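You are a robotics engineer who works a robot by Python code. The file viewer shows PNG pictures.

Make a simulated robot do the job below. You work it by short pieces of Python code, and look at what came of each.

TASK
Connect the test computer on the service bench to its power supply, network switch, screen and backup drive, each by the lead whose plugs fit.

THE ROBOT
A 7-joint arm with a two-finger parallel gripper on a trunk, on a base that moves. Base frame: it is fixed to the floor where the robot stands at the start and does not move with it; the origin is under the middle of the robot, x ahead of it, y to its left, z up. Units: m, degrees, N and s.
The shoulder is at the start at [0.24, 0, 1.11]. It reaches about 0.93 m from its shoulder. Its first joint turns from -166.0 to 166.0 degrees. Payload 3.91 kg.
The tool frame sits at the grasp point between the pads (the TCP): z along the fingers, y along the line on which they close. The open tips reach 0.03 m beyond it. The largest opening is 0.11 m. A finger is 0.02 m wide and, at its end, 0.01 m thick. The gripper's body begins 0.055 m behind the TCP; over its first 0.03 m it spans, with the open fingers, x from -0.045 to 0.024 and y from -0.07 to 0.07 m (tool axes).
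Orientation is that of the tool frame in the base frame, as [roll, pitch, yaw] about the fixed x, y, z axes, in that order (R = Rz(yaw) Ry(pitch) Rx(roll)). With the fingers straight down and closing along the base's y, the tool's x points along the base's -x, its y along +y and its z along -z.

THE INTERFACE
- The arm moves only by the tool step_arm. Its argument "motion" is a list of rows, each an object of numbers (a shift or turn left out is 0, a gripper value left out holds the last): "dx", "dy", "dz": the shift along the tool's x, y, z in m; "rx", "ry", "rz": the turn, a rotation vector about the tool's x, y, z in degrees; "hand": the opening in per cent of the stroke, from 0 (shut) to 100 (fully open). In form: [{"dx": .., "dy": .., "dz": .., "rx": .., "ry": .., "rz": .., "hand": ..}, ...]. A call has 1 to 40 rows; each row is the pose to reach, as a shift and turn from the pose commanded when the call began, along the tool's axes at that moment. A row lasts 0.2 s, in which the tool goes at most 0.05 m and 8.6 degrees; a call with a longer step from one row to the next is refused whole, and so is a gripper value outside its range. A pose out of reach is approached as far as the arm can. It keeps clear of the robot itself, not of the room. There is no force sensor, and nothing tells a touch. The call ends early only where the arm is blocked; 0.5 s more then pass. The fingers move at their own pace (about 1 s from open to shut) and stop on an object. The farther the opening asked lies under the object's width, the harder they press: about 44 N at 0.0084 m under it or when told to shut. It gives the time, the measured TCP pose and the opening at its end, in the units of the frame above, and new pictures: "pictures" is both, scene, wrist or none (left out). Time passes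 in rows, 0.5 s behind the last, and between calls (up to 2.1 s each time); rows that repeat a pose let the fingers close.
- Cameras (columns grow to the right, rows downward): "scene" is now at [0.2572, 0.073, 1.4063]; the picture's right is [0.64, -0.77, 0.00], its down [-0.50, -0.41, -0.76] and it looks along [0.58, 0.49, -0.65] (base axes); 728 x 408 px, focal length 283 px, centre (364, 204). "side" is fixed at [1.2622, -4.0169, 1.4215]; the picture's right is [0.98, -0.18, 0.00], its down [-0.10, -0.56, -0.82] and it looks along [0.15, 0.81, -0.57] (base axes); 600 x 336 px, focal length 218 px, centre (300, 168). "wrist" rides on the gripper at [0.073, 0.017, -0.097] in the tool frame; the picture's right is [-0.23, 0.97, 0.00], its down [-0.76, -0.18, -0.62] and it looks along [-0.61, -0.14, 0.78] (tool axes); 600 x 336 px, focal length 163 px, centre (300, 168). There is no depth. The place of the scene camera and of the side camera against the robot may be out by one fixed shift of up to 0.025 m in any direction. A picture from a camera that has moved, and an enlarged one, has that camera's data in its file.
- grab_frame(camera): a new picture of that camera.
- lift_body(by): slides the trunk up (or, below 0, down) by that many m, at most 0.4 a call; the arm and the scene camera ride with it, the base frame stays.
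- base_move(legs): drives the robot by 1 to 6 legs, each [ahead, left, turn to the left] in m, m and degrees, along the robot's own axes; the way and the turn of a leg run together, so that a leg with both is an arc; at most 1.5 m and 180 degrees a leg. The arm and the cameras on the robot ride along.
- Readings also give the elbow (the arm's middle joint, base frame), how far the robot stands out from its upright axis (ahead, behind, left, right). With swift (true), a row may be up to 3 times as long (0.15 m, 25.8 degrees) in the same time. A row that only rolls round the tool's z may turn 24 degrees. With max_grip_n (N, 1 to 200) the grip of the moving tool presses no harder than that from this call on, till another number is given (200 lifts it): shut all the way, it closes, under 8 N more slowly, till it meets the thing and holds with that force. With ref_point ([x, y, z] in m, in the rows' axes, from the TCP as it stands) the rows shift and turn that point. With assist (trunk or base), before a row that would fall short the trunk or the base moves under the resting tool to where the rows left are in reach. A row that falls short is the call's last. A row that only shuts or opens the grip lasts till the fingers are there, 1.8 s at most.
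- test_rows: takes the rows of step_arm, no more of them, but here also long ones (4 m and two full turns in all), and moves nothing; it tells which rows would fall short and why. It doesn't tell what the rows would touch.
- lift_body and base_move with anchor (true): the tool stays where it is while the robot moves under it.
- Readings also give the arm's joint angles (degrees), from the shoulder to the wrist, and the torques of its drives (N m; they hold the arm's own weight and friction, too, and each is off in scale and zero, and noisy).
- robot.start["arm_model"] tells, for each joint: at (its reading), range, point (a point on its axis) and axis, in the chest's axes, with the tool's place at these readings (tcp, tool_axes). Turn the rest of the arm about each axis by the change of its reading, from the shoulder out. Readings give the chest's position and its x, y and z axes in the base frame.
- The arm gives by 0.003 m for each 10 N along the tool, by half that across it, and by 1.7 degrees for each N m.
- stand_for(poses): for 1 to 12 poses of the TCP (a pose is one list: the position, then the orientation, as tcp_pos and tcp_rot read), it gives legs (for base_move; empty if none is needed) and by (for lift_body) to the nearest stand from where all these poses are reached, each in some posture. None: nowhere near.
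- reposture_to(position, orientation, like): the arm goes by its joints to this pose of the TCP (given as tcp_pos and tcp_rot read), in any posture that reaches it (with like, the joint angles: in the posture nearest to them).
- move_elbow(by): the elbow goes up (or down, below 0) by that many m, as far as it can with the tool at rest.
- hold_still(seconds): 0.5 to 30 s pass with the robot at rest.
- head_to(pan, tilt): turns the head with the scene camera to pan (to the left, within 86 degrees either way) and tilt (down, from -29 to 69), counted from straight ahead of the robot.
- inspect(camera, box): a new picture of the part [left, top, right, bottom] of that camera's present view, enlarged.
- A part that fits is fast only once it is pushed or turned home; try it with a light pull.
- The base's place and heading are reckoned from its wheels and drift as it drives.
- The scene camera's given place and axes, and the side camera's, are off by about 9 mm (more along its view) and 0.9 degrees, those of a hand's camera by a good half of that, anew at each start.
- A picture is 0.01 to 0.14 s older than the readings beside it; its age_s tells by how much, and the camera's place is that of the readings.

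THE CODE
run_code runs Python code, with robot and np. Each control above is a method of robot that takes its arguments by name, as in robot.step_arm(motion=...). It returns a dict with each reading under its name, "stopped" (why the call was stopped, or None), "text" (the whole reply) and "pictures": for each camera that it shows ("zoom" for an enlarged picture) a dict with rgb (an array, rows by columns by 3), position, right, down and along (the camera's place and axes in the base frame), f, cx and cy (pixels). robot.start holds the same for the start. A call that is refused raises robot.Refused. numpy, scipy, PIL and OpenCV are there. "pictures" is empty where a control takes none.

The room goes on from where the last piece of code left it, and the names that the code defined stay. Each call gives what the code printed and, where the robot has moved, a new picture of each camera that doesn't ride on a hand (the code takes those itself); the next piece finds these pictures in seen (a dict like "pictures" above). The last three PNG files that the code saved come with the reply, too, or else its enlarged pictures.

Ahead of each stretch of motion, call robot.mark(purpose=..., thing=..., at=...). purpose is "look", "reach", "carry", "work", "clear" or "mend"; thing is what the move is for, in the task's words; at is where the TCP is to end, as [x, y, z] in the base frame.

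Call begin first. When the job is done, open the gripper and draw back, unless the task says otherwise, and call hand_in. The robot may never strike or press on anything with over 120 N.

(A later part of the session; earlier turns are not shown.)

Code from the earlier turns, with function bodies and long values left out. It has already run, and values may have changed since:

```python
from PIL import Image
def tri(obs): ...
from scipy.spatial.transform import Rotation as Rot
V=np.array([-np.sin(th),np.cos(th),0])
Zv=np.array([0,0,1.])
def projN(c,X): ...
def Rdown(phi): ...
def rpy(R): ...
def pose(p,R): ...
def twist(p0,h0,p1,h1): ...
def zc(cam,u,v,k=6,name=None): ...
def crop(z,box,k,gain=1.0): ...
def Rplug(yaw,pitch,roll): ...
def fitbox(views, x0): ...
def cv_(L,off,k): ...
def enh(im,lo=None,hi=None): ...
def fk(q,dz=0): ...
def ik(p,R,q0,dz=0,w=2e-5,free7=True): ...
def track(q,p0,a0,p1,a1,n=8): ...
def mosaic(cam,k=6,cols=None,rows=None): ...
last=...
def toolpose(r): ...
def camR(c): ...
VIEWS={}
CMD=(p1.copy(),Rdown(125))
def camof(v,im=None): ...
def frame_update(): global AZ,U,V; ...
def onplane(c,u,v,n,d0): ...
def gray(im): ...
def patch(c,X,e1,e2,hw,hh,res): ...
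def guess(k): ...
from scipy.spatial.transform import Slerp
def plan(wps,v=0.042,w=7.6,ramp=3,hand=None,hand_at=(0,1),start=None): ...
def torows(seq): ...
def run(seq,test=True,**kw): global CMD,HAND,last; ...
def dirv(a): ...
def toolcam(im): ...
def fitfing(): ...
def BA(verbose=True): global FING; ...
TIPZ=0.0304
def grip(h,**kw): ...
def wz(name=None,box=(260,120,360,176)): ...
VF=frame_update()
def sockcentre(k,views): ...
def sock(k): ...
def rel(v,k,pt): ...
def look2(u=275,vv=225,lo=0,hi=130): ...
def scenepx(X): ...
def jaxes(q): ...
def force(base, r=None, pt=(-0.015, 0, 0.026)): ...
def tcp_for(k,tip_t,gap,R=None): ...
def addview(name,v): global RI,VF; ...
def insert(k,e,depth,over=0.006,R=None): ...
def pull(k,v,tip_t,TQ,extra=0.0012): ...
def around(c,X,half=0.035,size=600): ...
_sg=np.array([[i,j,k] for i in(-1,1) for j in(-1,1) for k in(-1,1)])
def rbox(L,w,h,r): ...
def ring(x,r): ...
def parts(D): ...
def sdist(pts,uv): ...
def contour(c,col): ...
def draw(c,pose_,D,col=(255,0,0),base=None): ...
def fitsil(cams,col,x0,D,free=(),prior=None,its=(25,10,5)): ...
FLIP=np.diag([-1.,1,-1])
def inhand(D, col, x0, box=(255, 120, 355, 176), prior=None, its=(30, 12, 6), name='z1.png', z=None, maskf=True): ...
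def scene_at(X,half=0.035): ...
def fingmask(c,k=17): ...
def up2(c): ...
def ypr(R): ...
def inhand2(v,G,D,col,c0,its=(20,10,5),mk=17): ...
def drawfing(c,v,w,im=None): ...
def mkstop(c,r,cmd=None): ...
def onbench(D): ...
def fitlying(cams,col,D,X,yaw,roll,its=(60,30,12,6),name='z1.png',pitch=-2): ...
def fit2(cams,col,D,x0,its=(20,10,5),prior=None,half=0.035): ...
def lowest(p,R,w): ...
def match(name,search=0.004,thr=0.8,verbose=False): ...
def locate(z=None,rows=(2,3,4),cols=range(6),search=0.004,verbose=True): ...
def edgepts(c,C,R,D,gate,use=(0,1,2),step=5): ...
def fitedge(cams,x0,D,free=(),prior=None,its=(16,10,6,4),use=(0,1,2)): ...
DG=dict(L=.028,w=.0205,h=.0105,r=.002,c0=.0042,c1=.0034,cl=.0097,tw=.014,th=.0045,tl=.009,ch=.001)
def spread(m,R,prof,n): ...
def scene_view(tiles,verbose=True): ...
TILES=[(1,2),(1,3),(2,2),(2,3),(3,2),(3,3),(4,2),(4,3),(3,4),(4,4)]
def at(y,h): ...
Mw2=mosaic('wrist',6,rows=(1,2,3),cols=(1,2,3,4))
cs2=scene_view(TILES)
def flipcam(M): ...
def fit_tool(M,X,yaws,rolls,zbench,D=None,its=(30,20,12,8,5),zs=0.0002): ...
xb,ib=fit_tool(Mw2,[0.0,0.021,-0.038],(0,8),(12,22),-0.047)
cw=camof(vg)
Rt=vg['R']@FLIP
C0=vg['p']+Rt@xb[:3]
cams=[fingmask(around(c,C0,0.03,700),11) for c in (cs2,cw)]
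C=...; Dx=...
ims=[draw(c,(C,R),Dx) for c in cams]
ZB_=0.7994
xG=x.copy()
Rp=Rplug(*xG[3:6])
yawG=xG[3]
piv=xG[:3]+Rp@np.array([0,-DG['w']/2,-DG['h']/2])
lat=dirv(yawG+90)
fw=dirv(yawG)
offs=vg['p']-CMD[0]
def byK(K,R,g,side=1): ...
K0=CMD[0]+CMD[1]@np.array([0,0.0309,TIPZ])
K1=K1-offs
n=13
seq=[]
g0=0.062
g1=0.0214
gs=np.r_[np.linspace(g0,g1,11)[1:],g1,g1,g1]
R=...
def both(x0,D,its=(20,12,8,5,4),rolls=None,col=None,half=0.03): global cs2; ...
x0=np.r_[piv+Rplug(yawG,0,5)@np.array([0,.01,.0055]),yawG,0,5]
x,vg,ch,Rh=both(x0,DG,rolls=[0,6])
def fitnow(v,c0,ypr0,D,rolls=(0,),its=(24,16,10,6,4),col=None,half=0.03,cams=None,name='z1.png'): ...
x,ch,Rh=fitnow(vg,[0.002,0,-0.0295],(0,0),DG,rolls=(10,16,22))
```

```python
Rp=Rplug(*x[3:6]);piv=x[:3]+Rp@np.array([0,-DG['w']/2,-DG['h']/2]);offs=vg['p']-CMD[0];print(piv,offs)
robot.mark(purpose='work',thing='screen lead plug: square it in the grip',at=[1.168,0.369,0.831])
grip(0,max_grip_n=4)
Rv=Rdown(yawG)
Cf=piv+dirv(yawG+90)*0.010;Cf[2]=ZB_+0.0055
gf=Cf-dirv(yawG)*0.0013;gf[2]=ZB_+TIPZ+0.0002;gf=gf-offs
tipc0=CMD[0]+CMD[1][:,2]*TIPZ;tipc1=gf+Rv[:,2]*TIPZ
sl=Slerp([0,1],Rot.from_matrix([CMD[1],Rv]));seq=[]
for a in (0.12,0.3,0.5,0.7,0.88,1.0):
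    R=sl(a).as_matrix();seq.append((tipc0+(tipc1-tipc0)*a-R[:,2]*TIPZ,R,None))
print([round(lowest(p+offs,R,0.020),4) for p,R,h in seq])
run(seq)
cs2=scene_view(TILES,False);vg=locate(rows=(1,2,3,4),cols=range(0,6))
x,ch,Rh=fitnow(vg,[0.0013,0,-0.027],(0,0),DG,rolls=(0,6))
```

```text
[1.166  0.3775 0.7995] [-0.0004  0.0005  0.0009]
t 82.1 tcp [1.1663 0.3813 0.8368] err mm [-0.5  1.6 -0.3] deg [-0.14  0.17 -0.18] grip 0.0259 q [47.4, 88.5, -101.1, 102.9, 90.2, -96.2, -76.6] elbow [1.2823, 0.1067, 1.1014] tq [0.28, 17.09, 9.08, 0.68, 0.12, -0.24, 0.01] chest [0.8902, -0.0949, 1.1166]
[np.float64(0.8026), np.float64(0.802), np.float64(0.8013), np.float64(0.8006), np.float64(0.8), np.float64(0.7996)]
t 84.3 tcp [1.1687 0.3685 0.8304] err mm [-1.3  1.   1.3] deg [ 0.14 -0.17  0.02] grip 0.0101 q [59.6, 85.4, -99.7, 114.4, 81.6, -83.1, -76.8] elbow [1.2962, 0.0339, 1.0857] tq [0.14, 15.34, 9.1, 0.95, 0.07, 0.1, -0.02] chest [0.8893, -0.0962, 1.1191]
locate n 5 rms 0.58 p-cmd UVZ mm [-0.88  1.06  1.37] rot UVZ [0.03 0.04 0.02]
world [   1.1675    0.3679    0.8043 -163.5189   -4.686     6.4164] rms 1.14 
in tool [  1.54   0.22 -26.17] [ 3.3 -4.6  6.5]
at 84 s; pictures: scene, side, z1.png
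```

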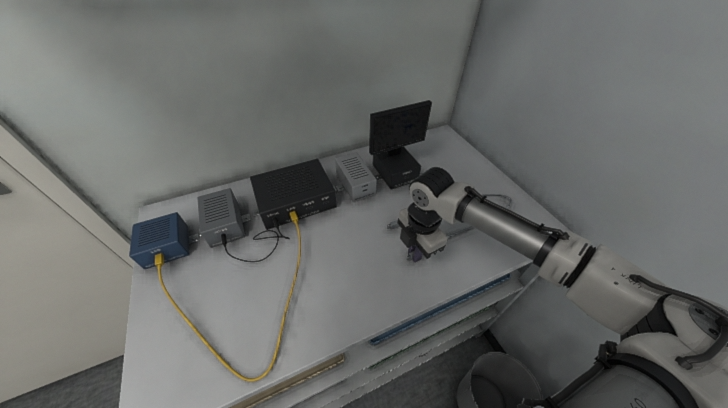

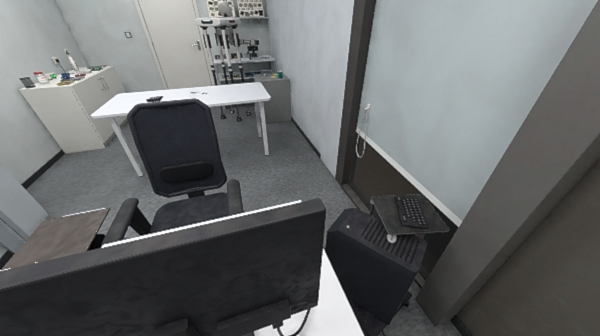

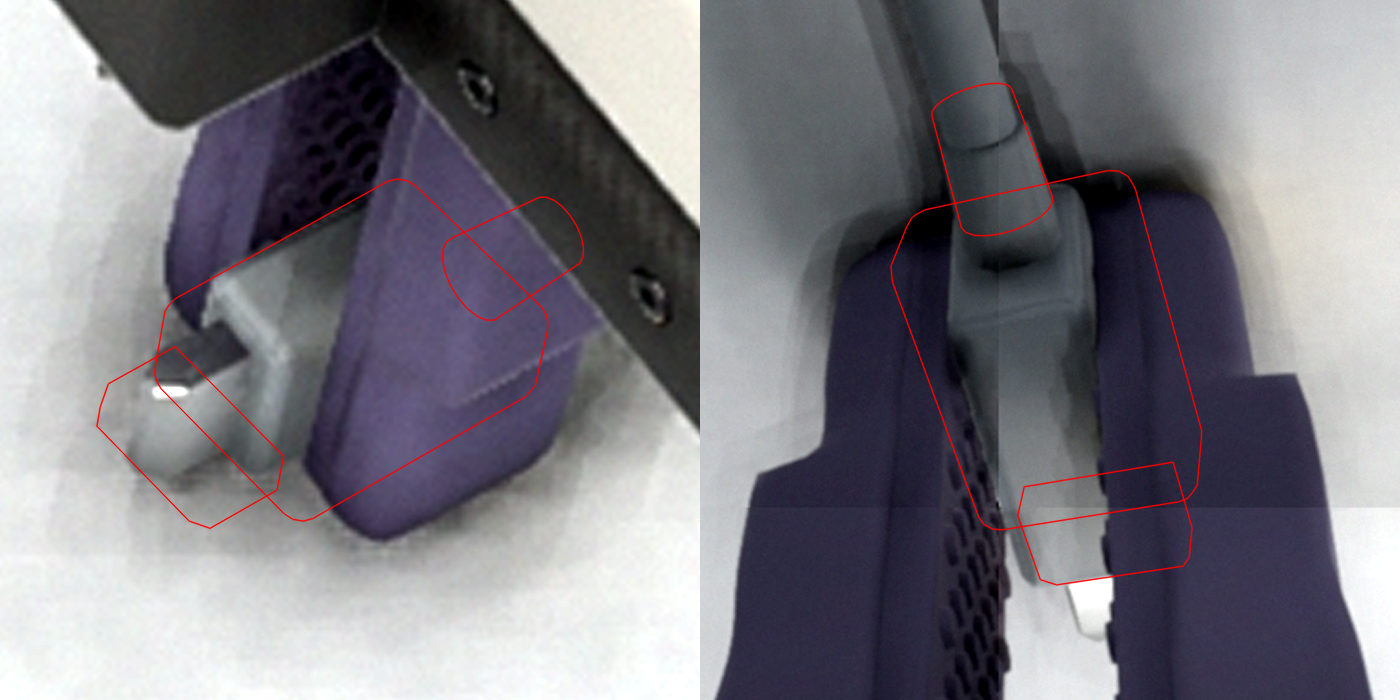

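```python
GT=0.0208
Cb=vg['p']+vg['R']@FLIP@np.array([0.0013,0,-0.021]);Cb[2]=ZB_
lat=dirv(yawG+90);fw=dirv(yawG);RT=Rplug(yawG,0,17)@FLIP
offs=np.array([-0.0006,0.0006,0.0007])
Kh=Cb-fw*0.0013+lat*(-0.002-0.003)+[0,0,0.027]
robot.mark(purpose='mend',thing='screen lead plug: roll it flat again',at=byK(Kh,RT,GT).tolist())
grip(GT/0.11*100,max_grip_n=200)
p=CMD[0]
run(plan([(p+[0,0,0.023],CMD[1]),(byK(Kh,RT,GT)-offs+[0,0,0.002],RT)],v=0.012,w=6,ramp=1))
cs2=scene_view(TILES,False);vg=locate(rows=(1,2,3,4),cols=range(0,6))
Rt=vg['R']@FLIP
x,ch,Rh=fitnow(vg,Rt.T@(Cb+[0,0,0.0107]+lat*0.001-vg['p']),(0,0),DG,rolls=(58,64,70))
```

```text
t 85.1 tcp [1.1687 0.3685 0.8304] err mm [-1.3  1.   1.3] deg [ 0.14 -0.17  0.02] grip 0.0212 q [59.6, 85.4, -99.7, 114.4, 81.6, -83.1, -76.8] elbow [1.2962, 0.0339, 1.0857] tq [0.3, 15.37, 9.13, 1.25, 0.06, 0.06, 0.0] chest [0.8893, -0.0962, 1.1191]
t 86.6 tcp [1.1652 0.3915 0.8547] err mm [1.1 0.4 1. ] deg [-0.25 -0.26  0.02] grip 0.0212 q [45.7, 89.5, -100.0, 101.5, 91.5, -97.2, -76.6] elbow [1.2802, 0.1207, 1.1132] tq [0.89, 16.65, 9.29, 0.66, 0.06, -0.18, -0.03] chest [0.8901, -0.0953, 1.1204]
locate n 4 rms 0.16 p-cmd UVZ mm [-0.93  0.77  0.48] rot UVZ [-0.35  0.06  0.02]
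world [   1.1684    0.366     0.8108 -165.5494   -0.2588   79.5389] rms 1.08 
in tool [  0.59  12.1  -49.3 ] [ 1.2  0.2 62.2]
at 87 s; pictures: scene, side, z1.png
```

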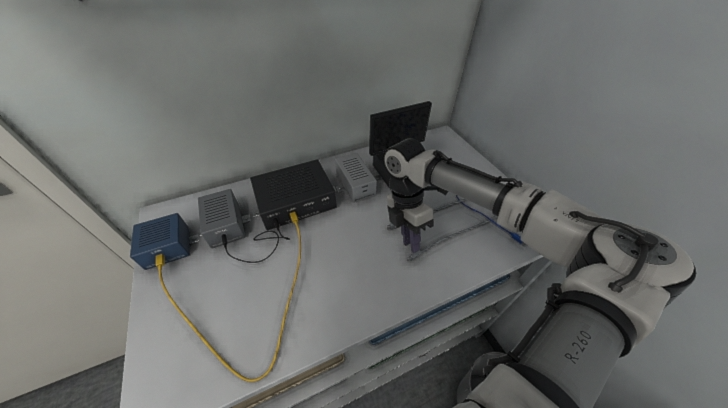

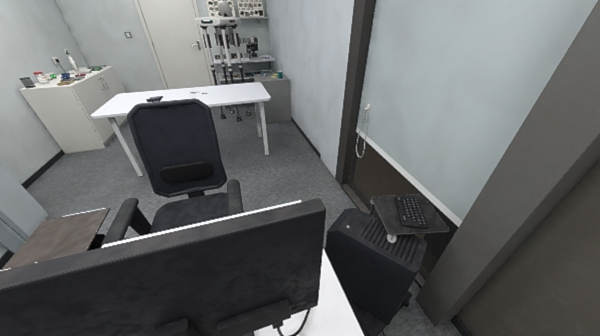

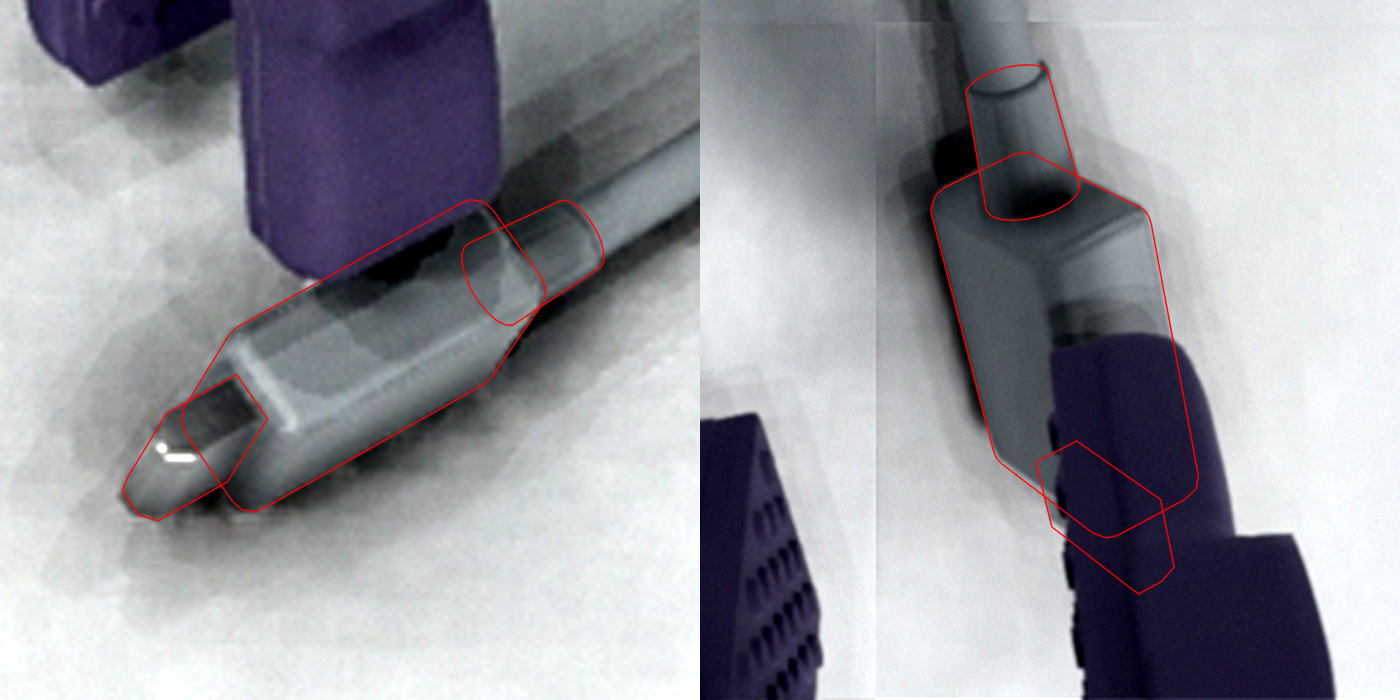

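```python
def rolltrap(x,D,offs,g,tau=17,ov=0.003,press=0.001,rho_end=4,side=1,fwd=0.0013):
    # side=+1: roll towards the plug's left; x[5] is the roll (side=+1: about +80, side=-1: about -80)
    w,h=D['w'],D['h'];yaw=x[3];Rp=Rplug(yaw,0,x[5]);lat=dirv(yaw+90)*side
    piv=x[:3]+Rp@np.array([0,-side*w/2,-h/2])-dirv(yaw)*fwd;piv[2]=ZB_
    R=Rplug(yaw,0,side*tau)@FLIP;t=np.radians(tau);r0=abs(x[5])
    def K(rho,pr):
        r=np.radians(rho)
        if rho>tau: a,b=w*np.cos(r)-h*np.sin(r)-ov*np.cos(t),w*np.sin(r)+h*np.cos(r)-ov*np.sin(t)
        else: a,b=(w-ov)*np.cos(r)-h*np.sin(r),(w-ov)*np.sin(r)+h*np.cos(r)
        return piv+lat*a+Zv*(b-pr)
    Ks=[K(r0,-0.003),K(r0,press)]+[K(r,press*min(1,max(0,(r-rho_end)/25))) for r in np.linspace(r0,rho_end,9)[1:]]
    e=Ks[-1];Ks+=[e+lat*(ov+0.0025)*a+Zv*0.0004*a for a in (0.25,0.5,0.75,1)]
    return [(byK(k,R,g,side)-offs,R,None) for k in Ks]
offs=vg['p']-CMD[0]
seq=rolltrap(x,DG,offs,0.0212);print(min(lowest(p+offs,R,0.0212) for p,R,h in seq))
robot.mark(purpose='work',thing='screen lead plug: roll it flat between the pads',at=seq[-1][0].tolist())
run(seq)
cs2=scene_view(TILES,False);vg=locate(rows=(1,2,3,4),cols=range(0,6))
x,ch,Rh=fitnow(vg,[0.0013,0,-0.031],(0,0),DG,rolls=(0,6,12))
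```

```text
0.8024370674191588
t 89.9 tcp [1.1736 0.3607 0.8369] err mm [ 1.3  1.1 -0.5] deg [-0.02  0.1   0.05] grip 0.0213 q [50.5, 89.0, -102.3, 106.4, 89.2, -95.2, -77.6] elbow [1.288, 0.0899, 1.1086] tq [-0.1, 16.11, 9.27, 0.6, 0.23, -0.24, 0.03] chest [0.8901, -0.0954, 1.1209]
few features ['drT1', 'drT0']
world [   1.1729    0.3515    0.808  -166.6223    1.8701   24.7287] rms 1.38 
in tool [  1.46  -0.15 -30.41] [-1.6  1.5  7.6]
at 90 s; pictures: scene, side, z1.png
```

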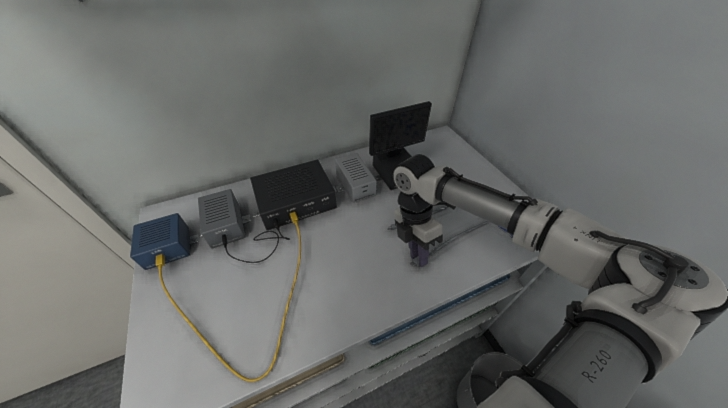

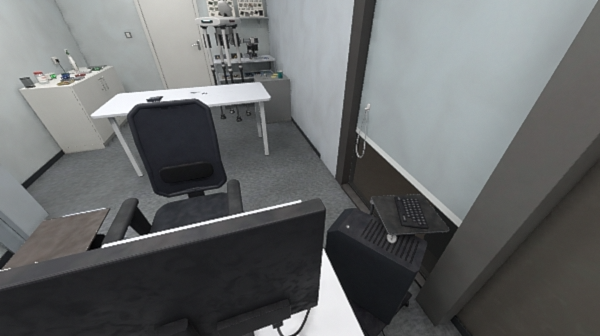

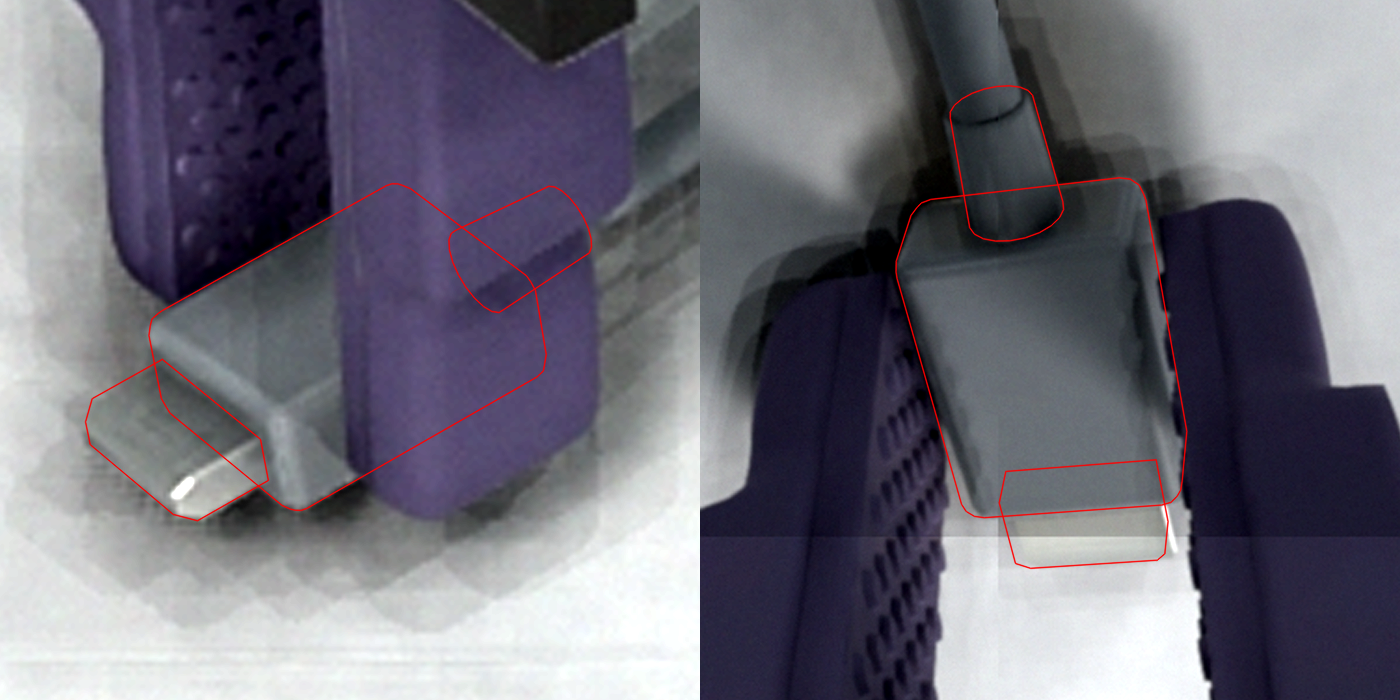

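```python
def level(x,D,offs,g,side=1,tip=0.002,fwd=0.0013,yaw=None):
    yaw=x[3] if yaw is None else yaw
    piv=x[:3]+Rplug(*x[3:6])@np.array([0,-side*D['w']/2,-D['h']/2]);Rv=Rdown(yaw)
    t1=piv+dirv(yaw+90)*side*(D['w']/2-0.0007)-dirv(yaw)*fwd;t1[2]=ZB_+tip;t1=t1-offs
    t0=CMD[0]+CMD[1][:,2]*TIPZ;sl=Slerp([0,1],Rot.from_matrix([CMD[1],Rv]));seq=[]
    for a in (0.15,0.38,0.62,0.85,1.0):
        R=sl(a).as_matrix();seq.append((t0+(t1-t0)*a-R[:,2]*TIPZ,R,None))
    print([round(float(lowest(p+offs,R,g)),4) for p,R,h in seq]);return seq
offs=np.array([-0.0003,0.0007,0.0003])
seq=level(x,DG,offs,0.0213,yaw=194)
run(seq)
G0=wz('z2.png',(255,120,355,176))
grip(0)
cs2=scene_view(TILES,False);vg=locate(rows=(1,2,3,4),cols=range(0,6))
x,ch,Rh=fitnow(vg,[0.0013,0,-0.026],(0,0),DG,rolls=(0,6))
```

```text
[0.8024, 0.8021, 0.8018, 0.8016, 0.8014]
t 91.5 tcp [1.1748 0.3497 0.8309] err mm [-0.6  0.9 -0.6] deg [0.07 0.12 0.2 ] grip 0.0215 q [62.8, 86.8, -100.4, 117.2, 82.4, -82.1, -78.4] elbow [1.2989, 0.0124, 1.0918] tq [0.04, 14.93, 9.03, 1.43, -0.01, 0.12, -0.02] chest [0.8903, -0.0952, 1.1165]
t 92.8 tcp [1.1749 0.3496 0.8309] err mm [-0.5  0.8 -0.6] deg [0.07 0.12 0.2 ] grip 0.0096 q [62.8, 86.8, -100.4, 117.2, 82.3, -82.1, -78.4] elbow [1.2989, 0.0124, 1.0918] tq [0.17, 15.07, 9.01, 1.34, 0.09, 0.07, -0.02] chest [0.8903, -0.0953, 1.1165]
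locate n 7 rms 0.40 p-cmd UVZ mm [-0.84  0.28  0.4 ] rot UVZ [0.06 0.16 0.26]
world [   1.1725    0.3492    0.8035 -164.111    -5.8034    7.8298] rms 1.00 
in tool [  1.83  -0.68 -28.42] [ 1.6 -5.7  7.9]
at 93 s; pictures: scene, side, z2.png, z1.png
```

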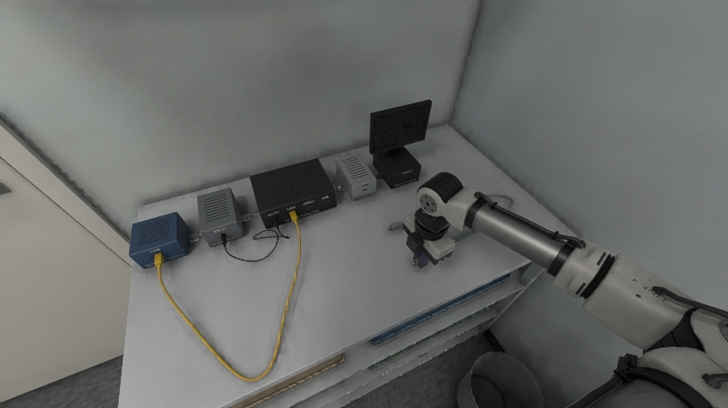

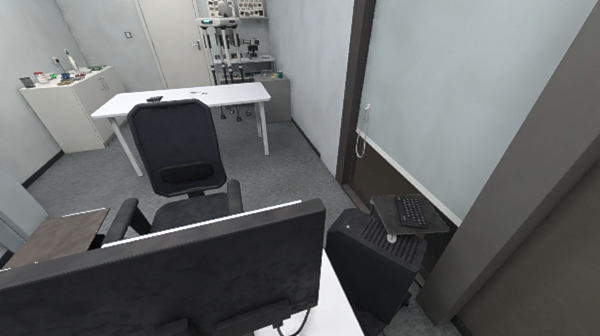

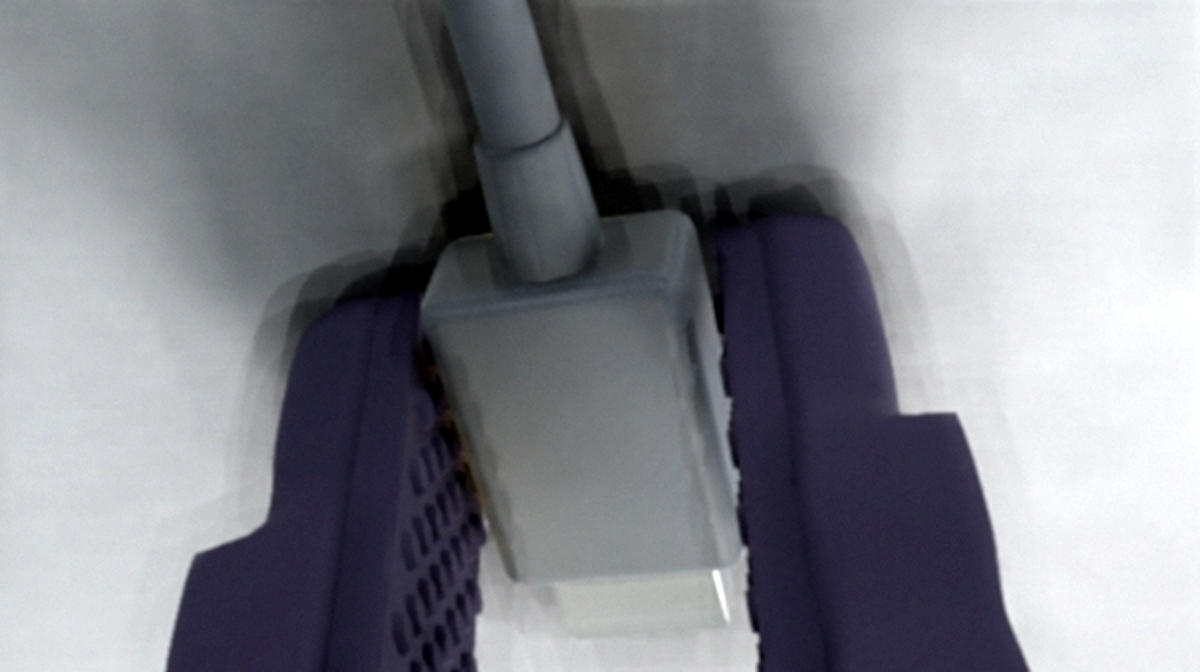

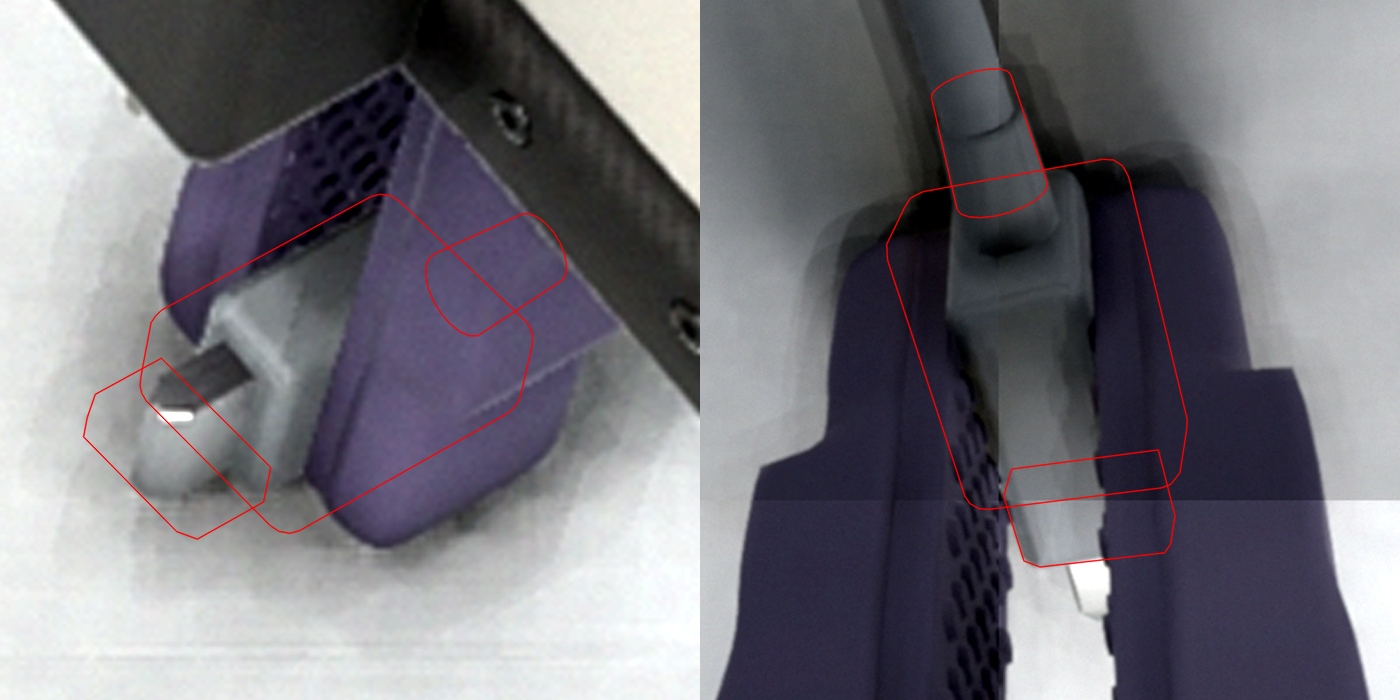

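```python
robot.mark(purpose='mend',thing='screen lead plug',at=CMD[0].tolist())
t0=last['t']
r1=robot.step_arm(motion=[{'hand':0.0122/0.11*100}]);print(r1['t'],r1['grip_width'])
r2=robot.step_arm(motion=[{'dz':-0.0006,'hand':0}]);print(r2['t'],r2['grip_width'])
CMD=(CMD[0]-CMD[1][:,2]*0.0006,CMD[1]);last=r2;HAND=0
ims=[]
for i in range(4):
    z=robot.inspect(camera='wrist',box=[255,120,355,176]);ims.append(enh(z['pictures']['zoom']['rgb'][60:300,150:450]))
Image.fromarray(np.hstack(ims)).save('z1.png');print(r2['text'])
```

```text
93.8 0.0125
94.4 0.0098
t: 94.4
tcp_pos: [1.1749, 0.3496, 0.8309]
tcp_rot: [-179.9, 0.1, 14.2]
grip_width: 0.0098
joint angles: [62.8, 86.8, -100.4, 117.2, 82.3, -82.1, -78.4]
joint torques: [0.24, 15.07, 9.08, 1.21, 0.08, 0.07, 0.0]
elbow: [1.2989, 0.0124, 1.0918]
joints allow a turn about the tool's z of: [260.0, -90.0]
trunk travel left (down, up): [-0.633, 0.049]
robot x, y, heading: [0.8199, -0.2161, 60.2]
stands out: [0.726, 0.34, 0.34, 0.371]
chest position: [0.8903, -0.0953, 1.1165]
chest axes: [[0.4902, 0.8716, 0.0], [-0.8716, 0.4902, 0.0], [0.0, 0.0, 1.0]]
head pan, tilt: [11.9, 48.0]
at 94 s; pictures: scene, side, z1.png
```

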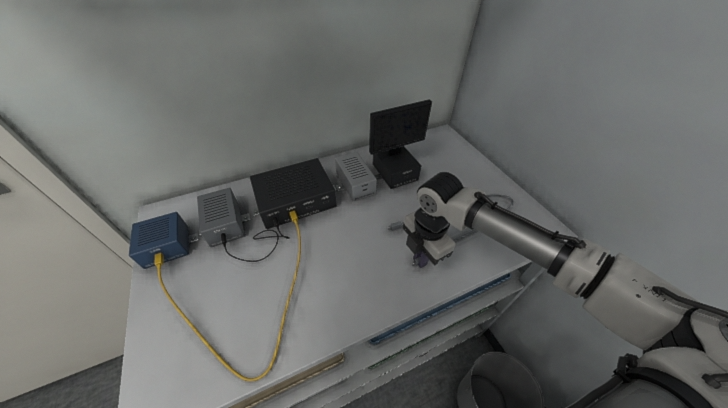

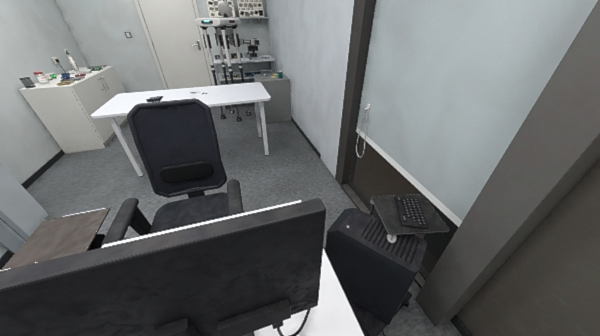

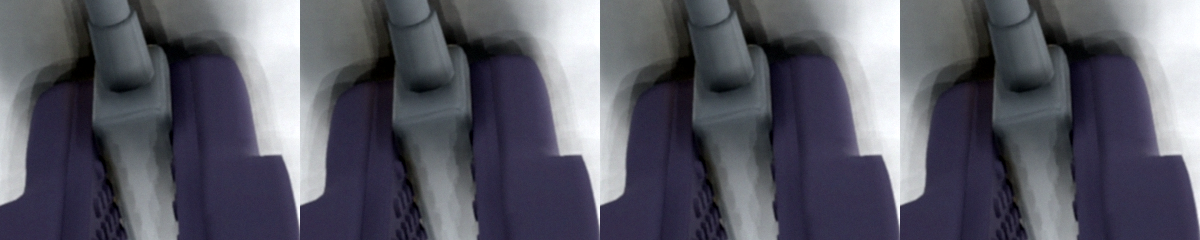

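```python
r1=robot.step_arm(motion=[{'hand':0.0122/0.11*100}]);print(r1['t'],r1['grip_width'])
r2=robot.step_arm(motion=[{'hand':0}]);print(r2['t'],r2['grip_width'],r2['t']-r1['t'])
last=r2
tc=flipcam(G0);Rt=vg['R']@FLIP
xx,im=fit_tool(G0,[0.001,0,-0.026],(0,),(0,5,10),ZB_-vg['p'][2])
Image.fromarray(im).save('z1.png')
```

```text
95.2 0.0235
95.8 0.0095 0.5999999999999943
[ -0.15   0.33 -23.13] [ 1.6 -8.5 11.7] rms 2.03
at 96 s; pictures: scene, side, z1.png
```

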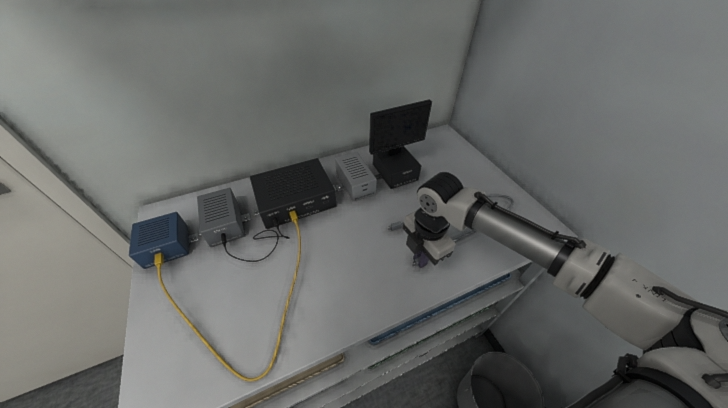

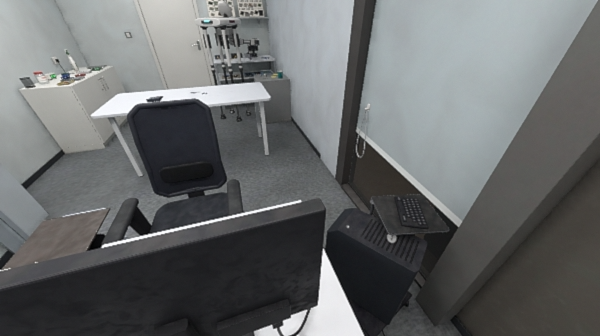

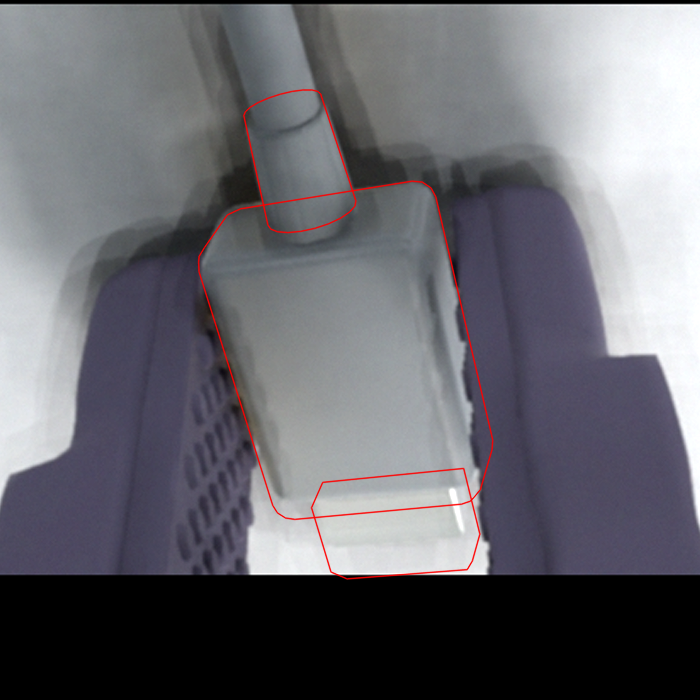

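```python
yawG=194.
Cb=vg['p']+vg['R']@FLIP@np.array([0.0013,0,-0.021]);Cb[2]=ZB_
lat=dirv(yawG+90);fw=dirv(yawG);RT=Rplug(yawG,0,17)@FLIP
offs=np.array([-0.0008,0.0006,0.0005])
Kh=Cb-fw*0.0013+lat*(-0.002-0.003)+[0,0,0.027]
robot.mark(purpose='mend',thing='screen lead plug: roll it flat again',at=byK(Kh,RT,GT).tolist())
grip(GT/0.11*100)
p=CMD[0]
run(plan([(p+[0,0,0.022],CMD[1]),(byK(Kh,RT,GT)-offs+[0,0,0.001],RT)],v=0.012,w=6,ramp=1))
cs2=scene_view(TILES,False);vg=locate(rows=(1,2,3,4),cols=range(0,6))
Rt=vg['R']@FLIP
x,ch,Rh=fitnow(vg,Rt.T@(Cb+[0,0,0.0107]+lat*0.001-vg['p']),(0,0),DG,rolls=(58,64,70))
```

```text
t 96.6 tcp [1.1749 0.3496 0.8312] err mm [-0.5  0.8 -0.9] deg [0.07 0.12 0.2 ] grip 0.0208 q [62.8, 86.8, -100.4, 117.2, 82.4, -82.2, -78.4] elbow [1.2989, 0.0124, 1.0918] tq [0.21, 15.0, 8.96, 1.21, 0.07, 0.06, -0.01] chest [0.8903, -0.0953, 1.1165]
t 98.1 tcp [1.1708 0.3733 0.8533] err mm [1.3 1.8 0.4] deg [-0.41 -0.    0.2 ] grip 0.0208 q [48.7, 90.7, -100.5, 104.9, 91.9, -96.5, -77.4] elbow [1.2842, 0.1016, 1.1142] tq [0.66, 17.21, 8.92, 0.75, 0.07, -0.18, 0.03] chest [0.8904, -0.0954, 1.1165]
locate n 5 rms 0.19 p-cmd UVZ mm [0.02 1.23 0.33] rot UVZ [-0.29  0.25  0.21]
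world [   1.1745    0.3471    0.8112 -163.4062   -0.1613   78.8052] rms 1.01 
in tool [  1.13  12.45 -47.88] [ 2.2  0.8 61.6]
at 98 s; pictures: scene, side, z1.png
```

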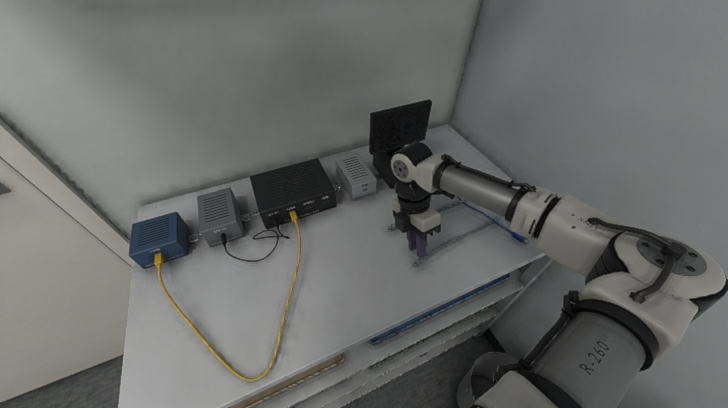

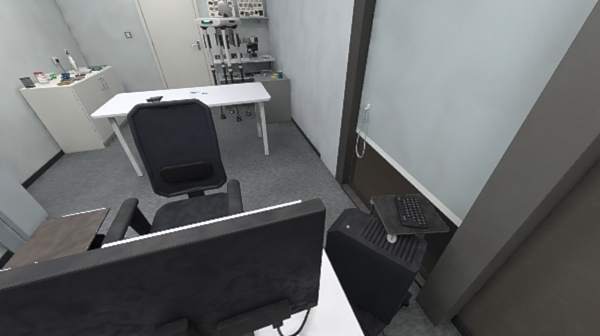

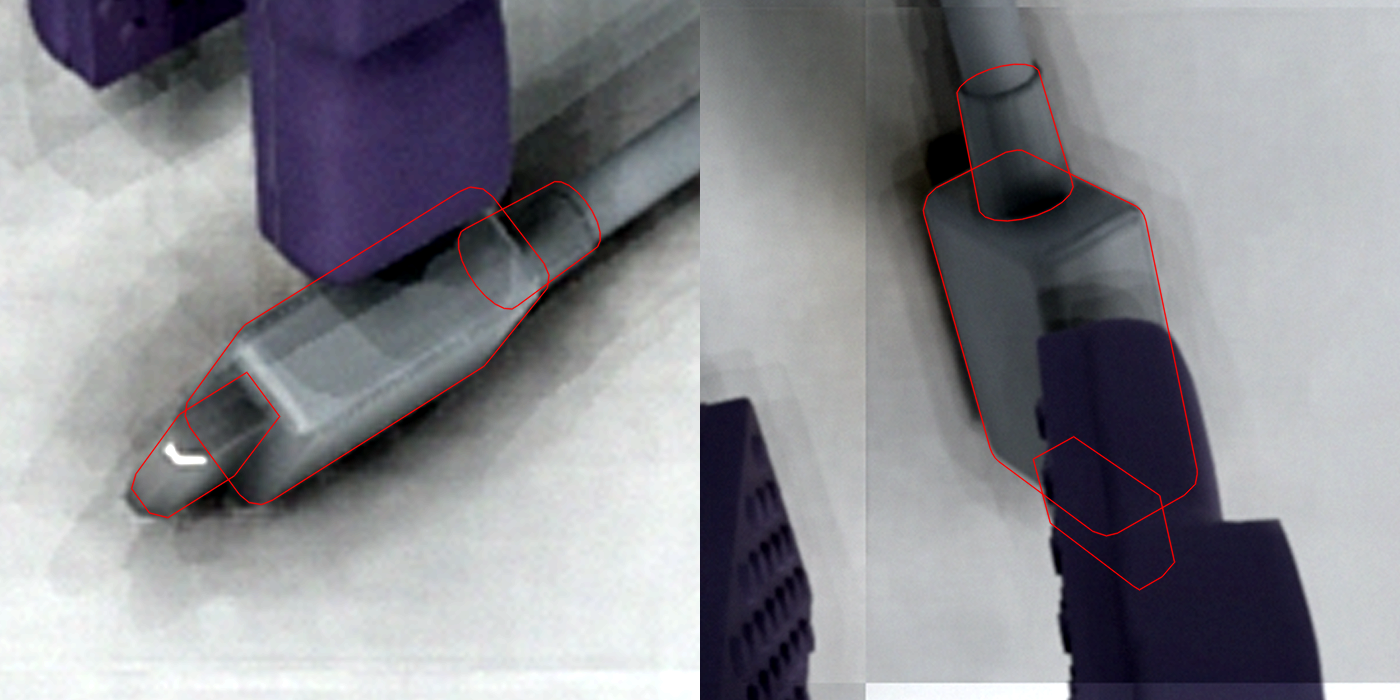

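```python
def rollgrab(x,D,offs,g,side=1,tau=17,tip=0.002,**kw):
    seq=rolltrap(x,D,offs,g,tau=tau,side=side,**kw)
    p,R,_=seq[-1];t0=p+R[:,2]*TIPZ;Rv=Rdown(x[3]);t1=t0+dirv(x[3]+90)*side*0.0005;t1[2]=ZB_+tip-offs[2]
    sl=Slerp([0,1],Rot.from_matrix([R,Rv]))
    seq.append((p+dirv(x[3]+90)*side*0.0004,R,None))
    for a in (0.15,0.38,0.62,0.85,1.0):
        Ra=sl(a).as_matrix();seq.append((t0+(t1-t0)*a-Ra[:,2]*TIPZ,Ra,0. if a==1 else None))
    seq+=[(seq[-1][0]+[0,0,-0.0001*k],Rv,0.) for k in (1,2)]
    print('lowest',min(lowest(p+offs,R,g) for p,R,h in seq));return seq
offs=vg['p']-CMD[0]
seq=rollgrab(x,DG,offs,0.021)
robot.mark(purpose='work',thing='screen lead plug: roll it flat and grip it',at=seq[-1][0].tolist())
run(seq)
cs2=scene_view(TILES,False);vg=locate(rows=(1,2,3,4),cols=range(0,6))
x,ch,Rh=fitnow(vg,[0.0013,0,-0.026],(0,0),DG,rolls=(0,6) if last['grip_width']>0.015 else (90,))
```

```text
lowest 0.8012
t 102.5 tcp [1.1813 0.3335 0.8322] err mm [1.  2.2 0.9] deg [0.   0.   0.21] grip 0.0191 q [65.6, 87.1, -101.0, 119.1, 82.2, -81.9, -81.8] elbow [1.3002, -0.0074, 1.0916] tq [0.3, 14.48, 8.5, 0.98, 0.15, -0.09, -0.01] chest [0.8903, -0.0961, 1.1181]
locate n 12 rms 0.35 p-cmd UVZ mm [-0.72  0.62  1.15] rot UVZ [-0.14  0.18  0.15]
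world [   1.1787    0.3316    0.8062 -163.4332    0.369     7.3318] rms 1.08 
in tool [  0.74  -0.1  -26.18] [-0.2  0.6  7.2]
at 103 s; pictures: scene, side, z1.png
```

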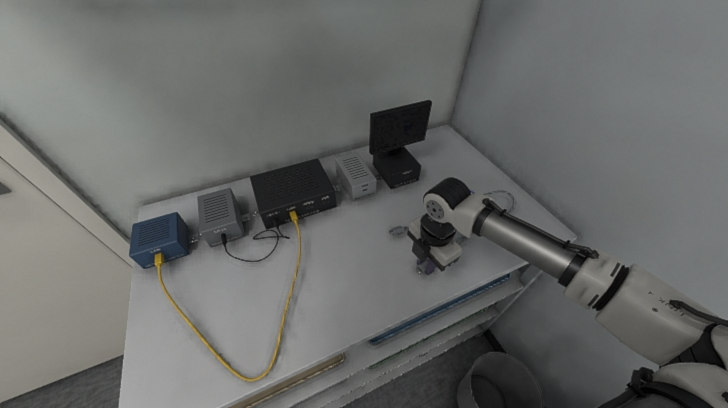

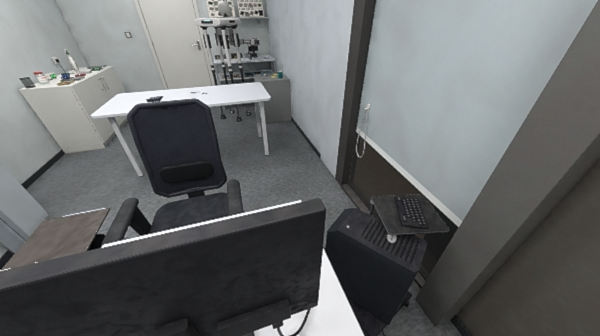

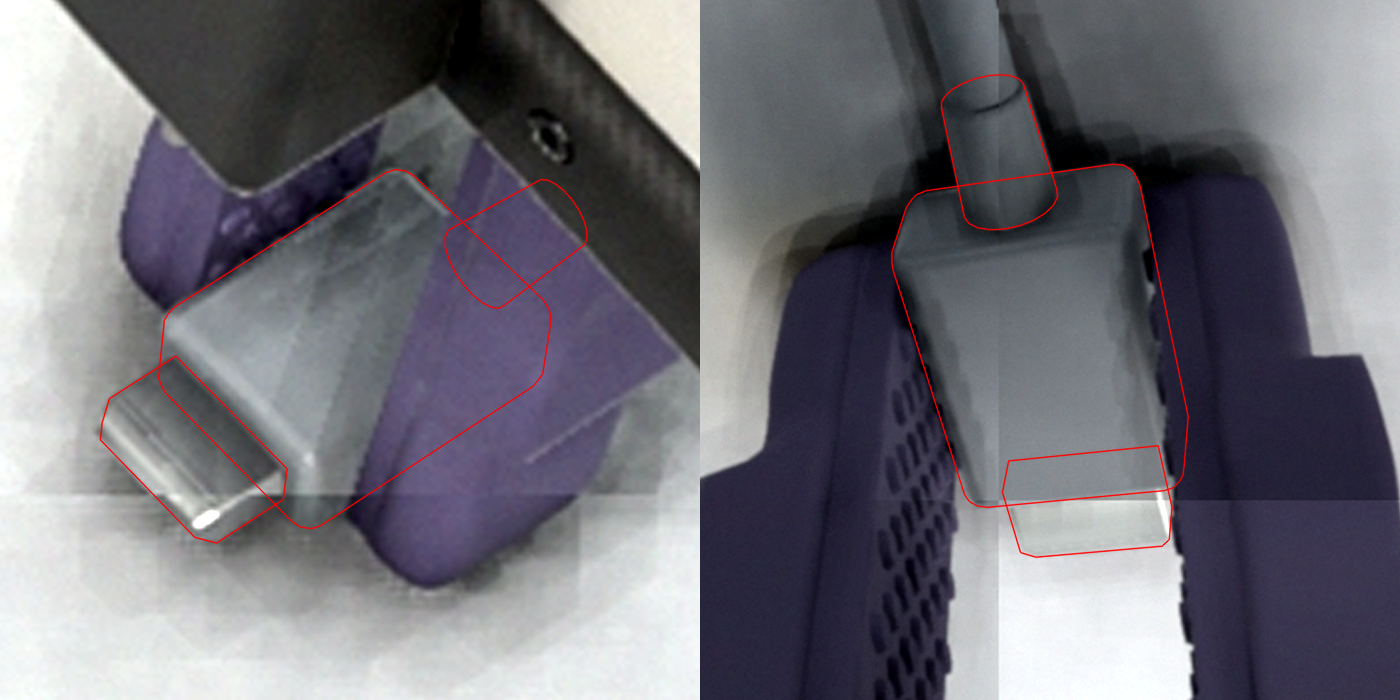

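```python
G1=wz(None,(255,120,355,176))
zs=zc('scene',*scenepx(x[:3]+[0,0,-0.008]));csz=dict(cs2);csz.update(rgb=zs['rgb'],f=zs['f'],cx=zs['cx'],cy=zs['cy'])
for ro in (0,4,10):
    x,ch,Rh=fitnow(vg,ch,(0,0),DG,rolls=(ro,),cams=(csz,camof(vg,G1)),its=(16,10,6,4,3),half=0.027)
cs=camof(VIEWS['S']);c2=camof(VIEWS['M2'])
X,e=tri([(cs,700+1533,700+215),(c2,287*2,619*2)]);print(X,e,X@V-VF)
for uv in [(1852,127)]: print(onplane(cs,uv[0]+700,uv[1]+700,V,X@V))
print('top',onplane(cs,431*6,97*6,V,X@V))
Image.fromarray(np.hstack([enh(around(c,x[:3],0.025,800)['rgb']) for c in (csz,camof(vg,G1))])).save('z2.png')
```

```text
world [   1.1788    0.3315    0.8066 -162.9415   -2.6488    7.0343] rms 0.79 
in tool [  0.7    0.02 -25.79] [ 0.3 -2.4  6.9]
world [   1.1788    0.3315    0.8066 -162.9405   -2.6893    6.994 ] rms 0.77 
in tool [  0.7    0.03 -25.78] [ 0.3 -2.5  6.9]
world [   1.1788    0.3315    0.8066 -162.9358   -2.6823    7.0764] rms 0.75 
in tool [  0.7    0.03 -25.79] [ 0.3 -2.5  7. ]
[1.1501 0.668  0.8949] [0.004697541401200692, 0.004697541401200806] 0.0738787639618963
[1.3312 0.6921 0.8891]
top [1.3229 0.691  1.0216]
at 103 s; pictures: z1.png, z2.png
```

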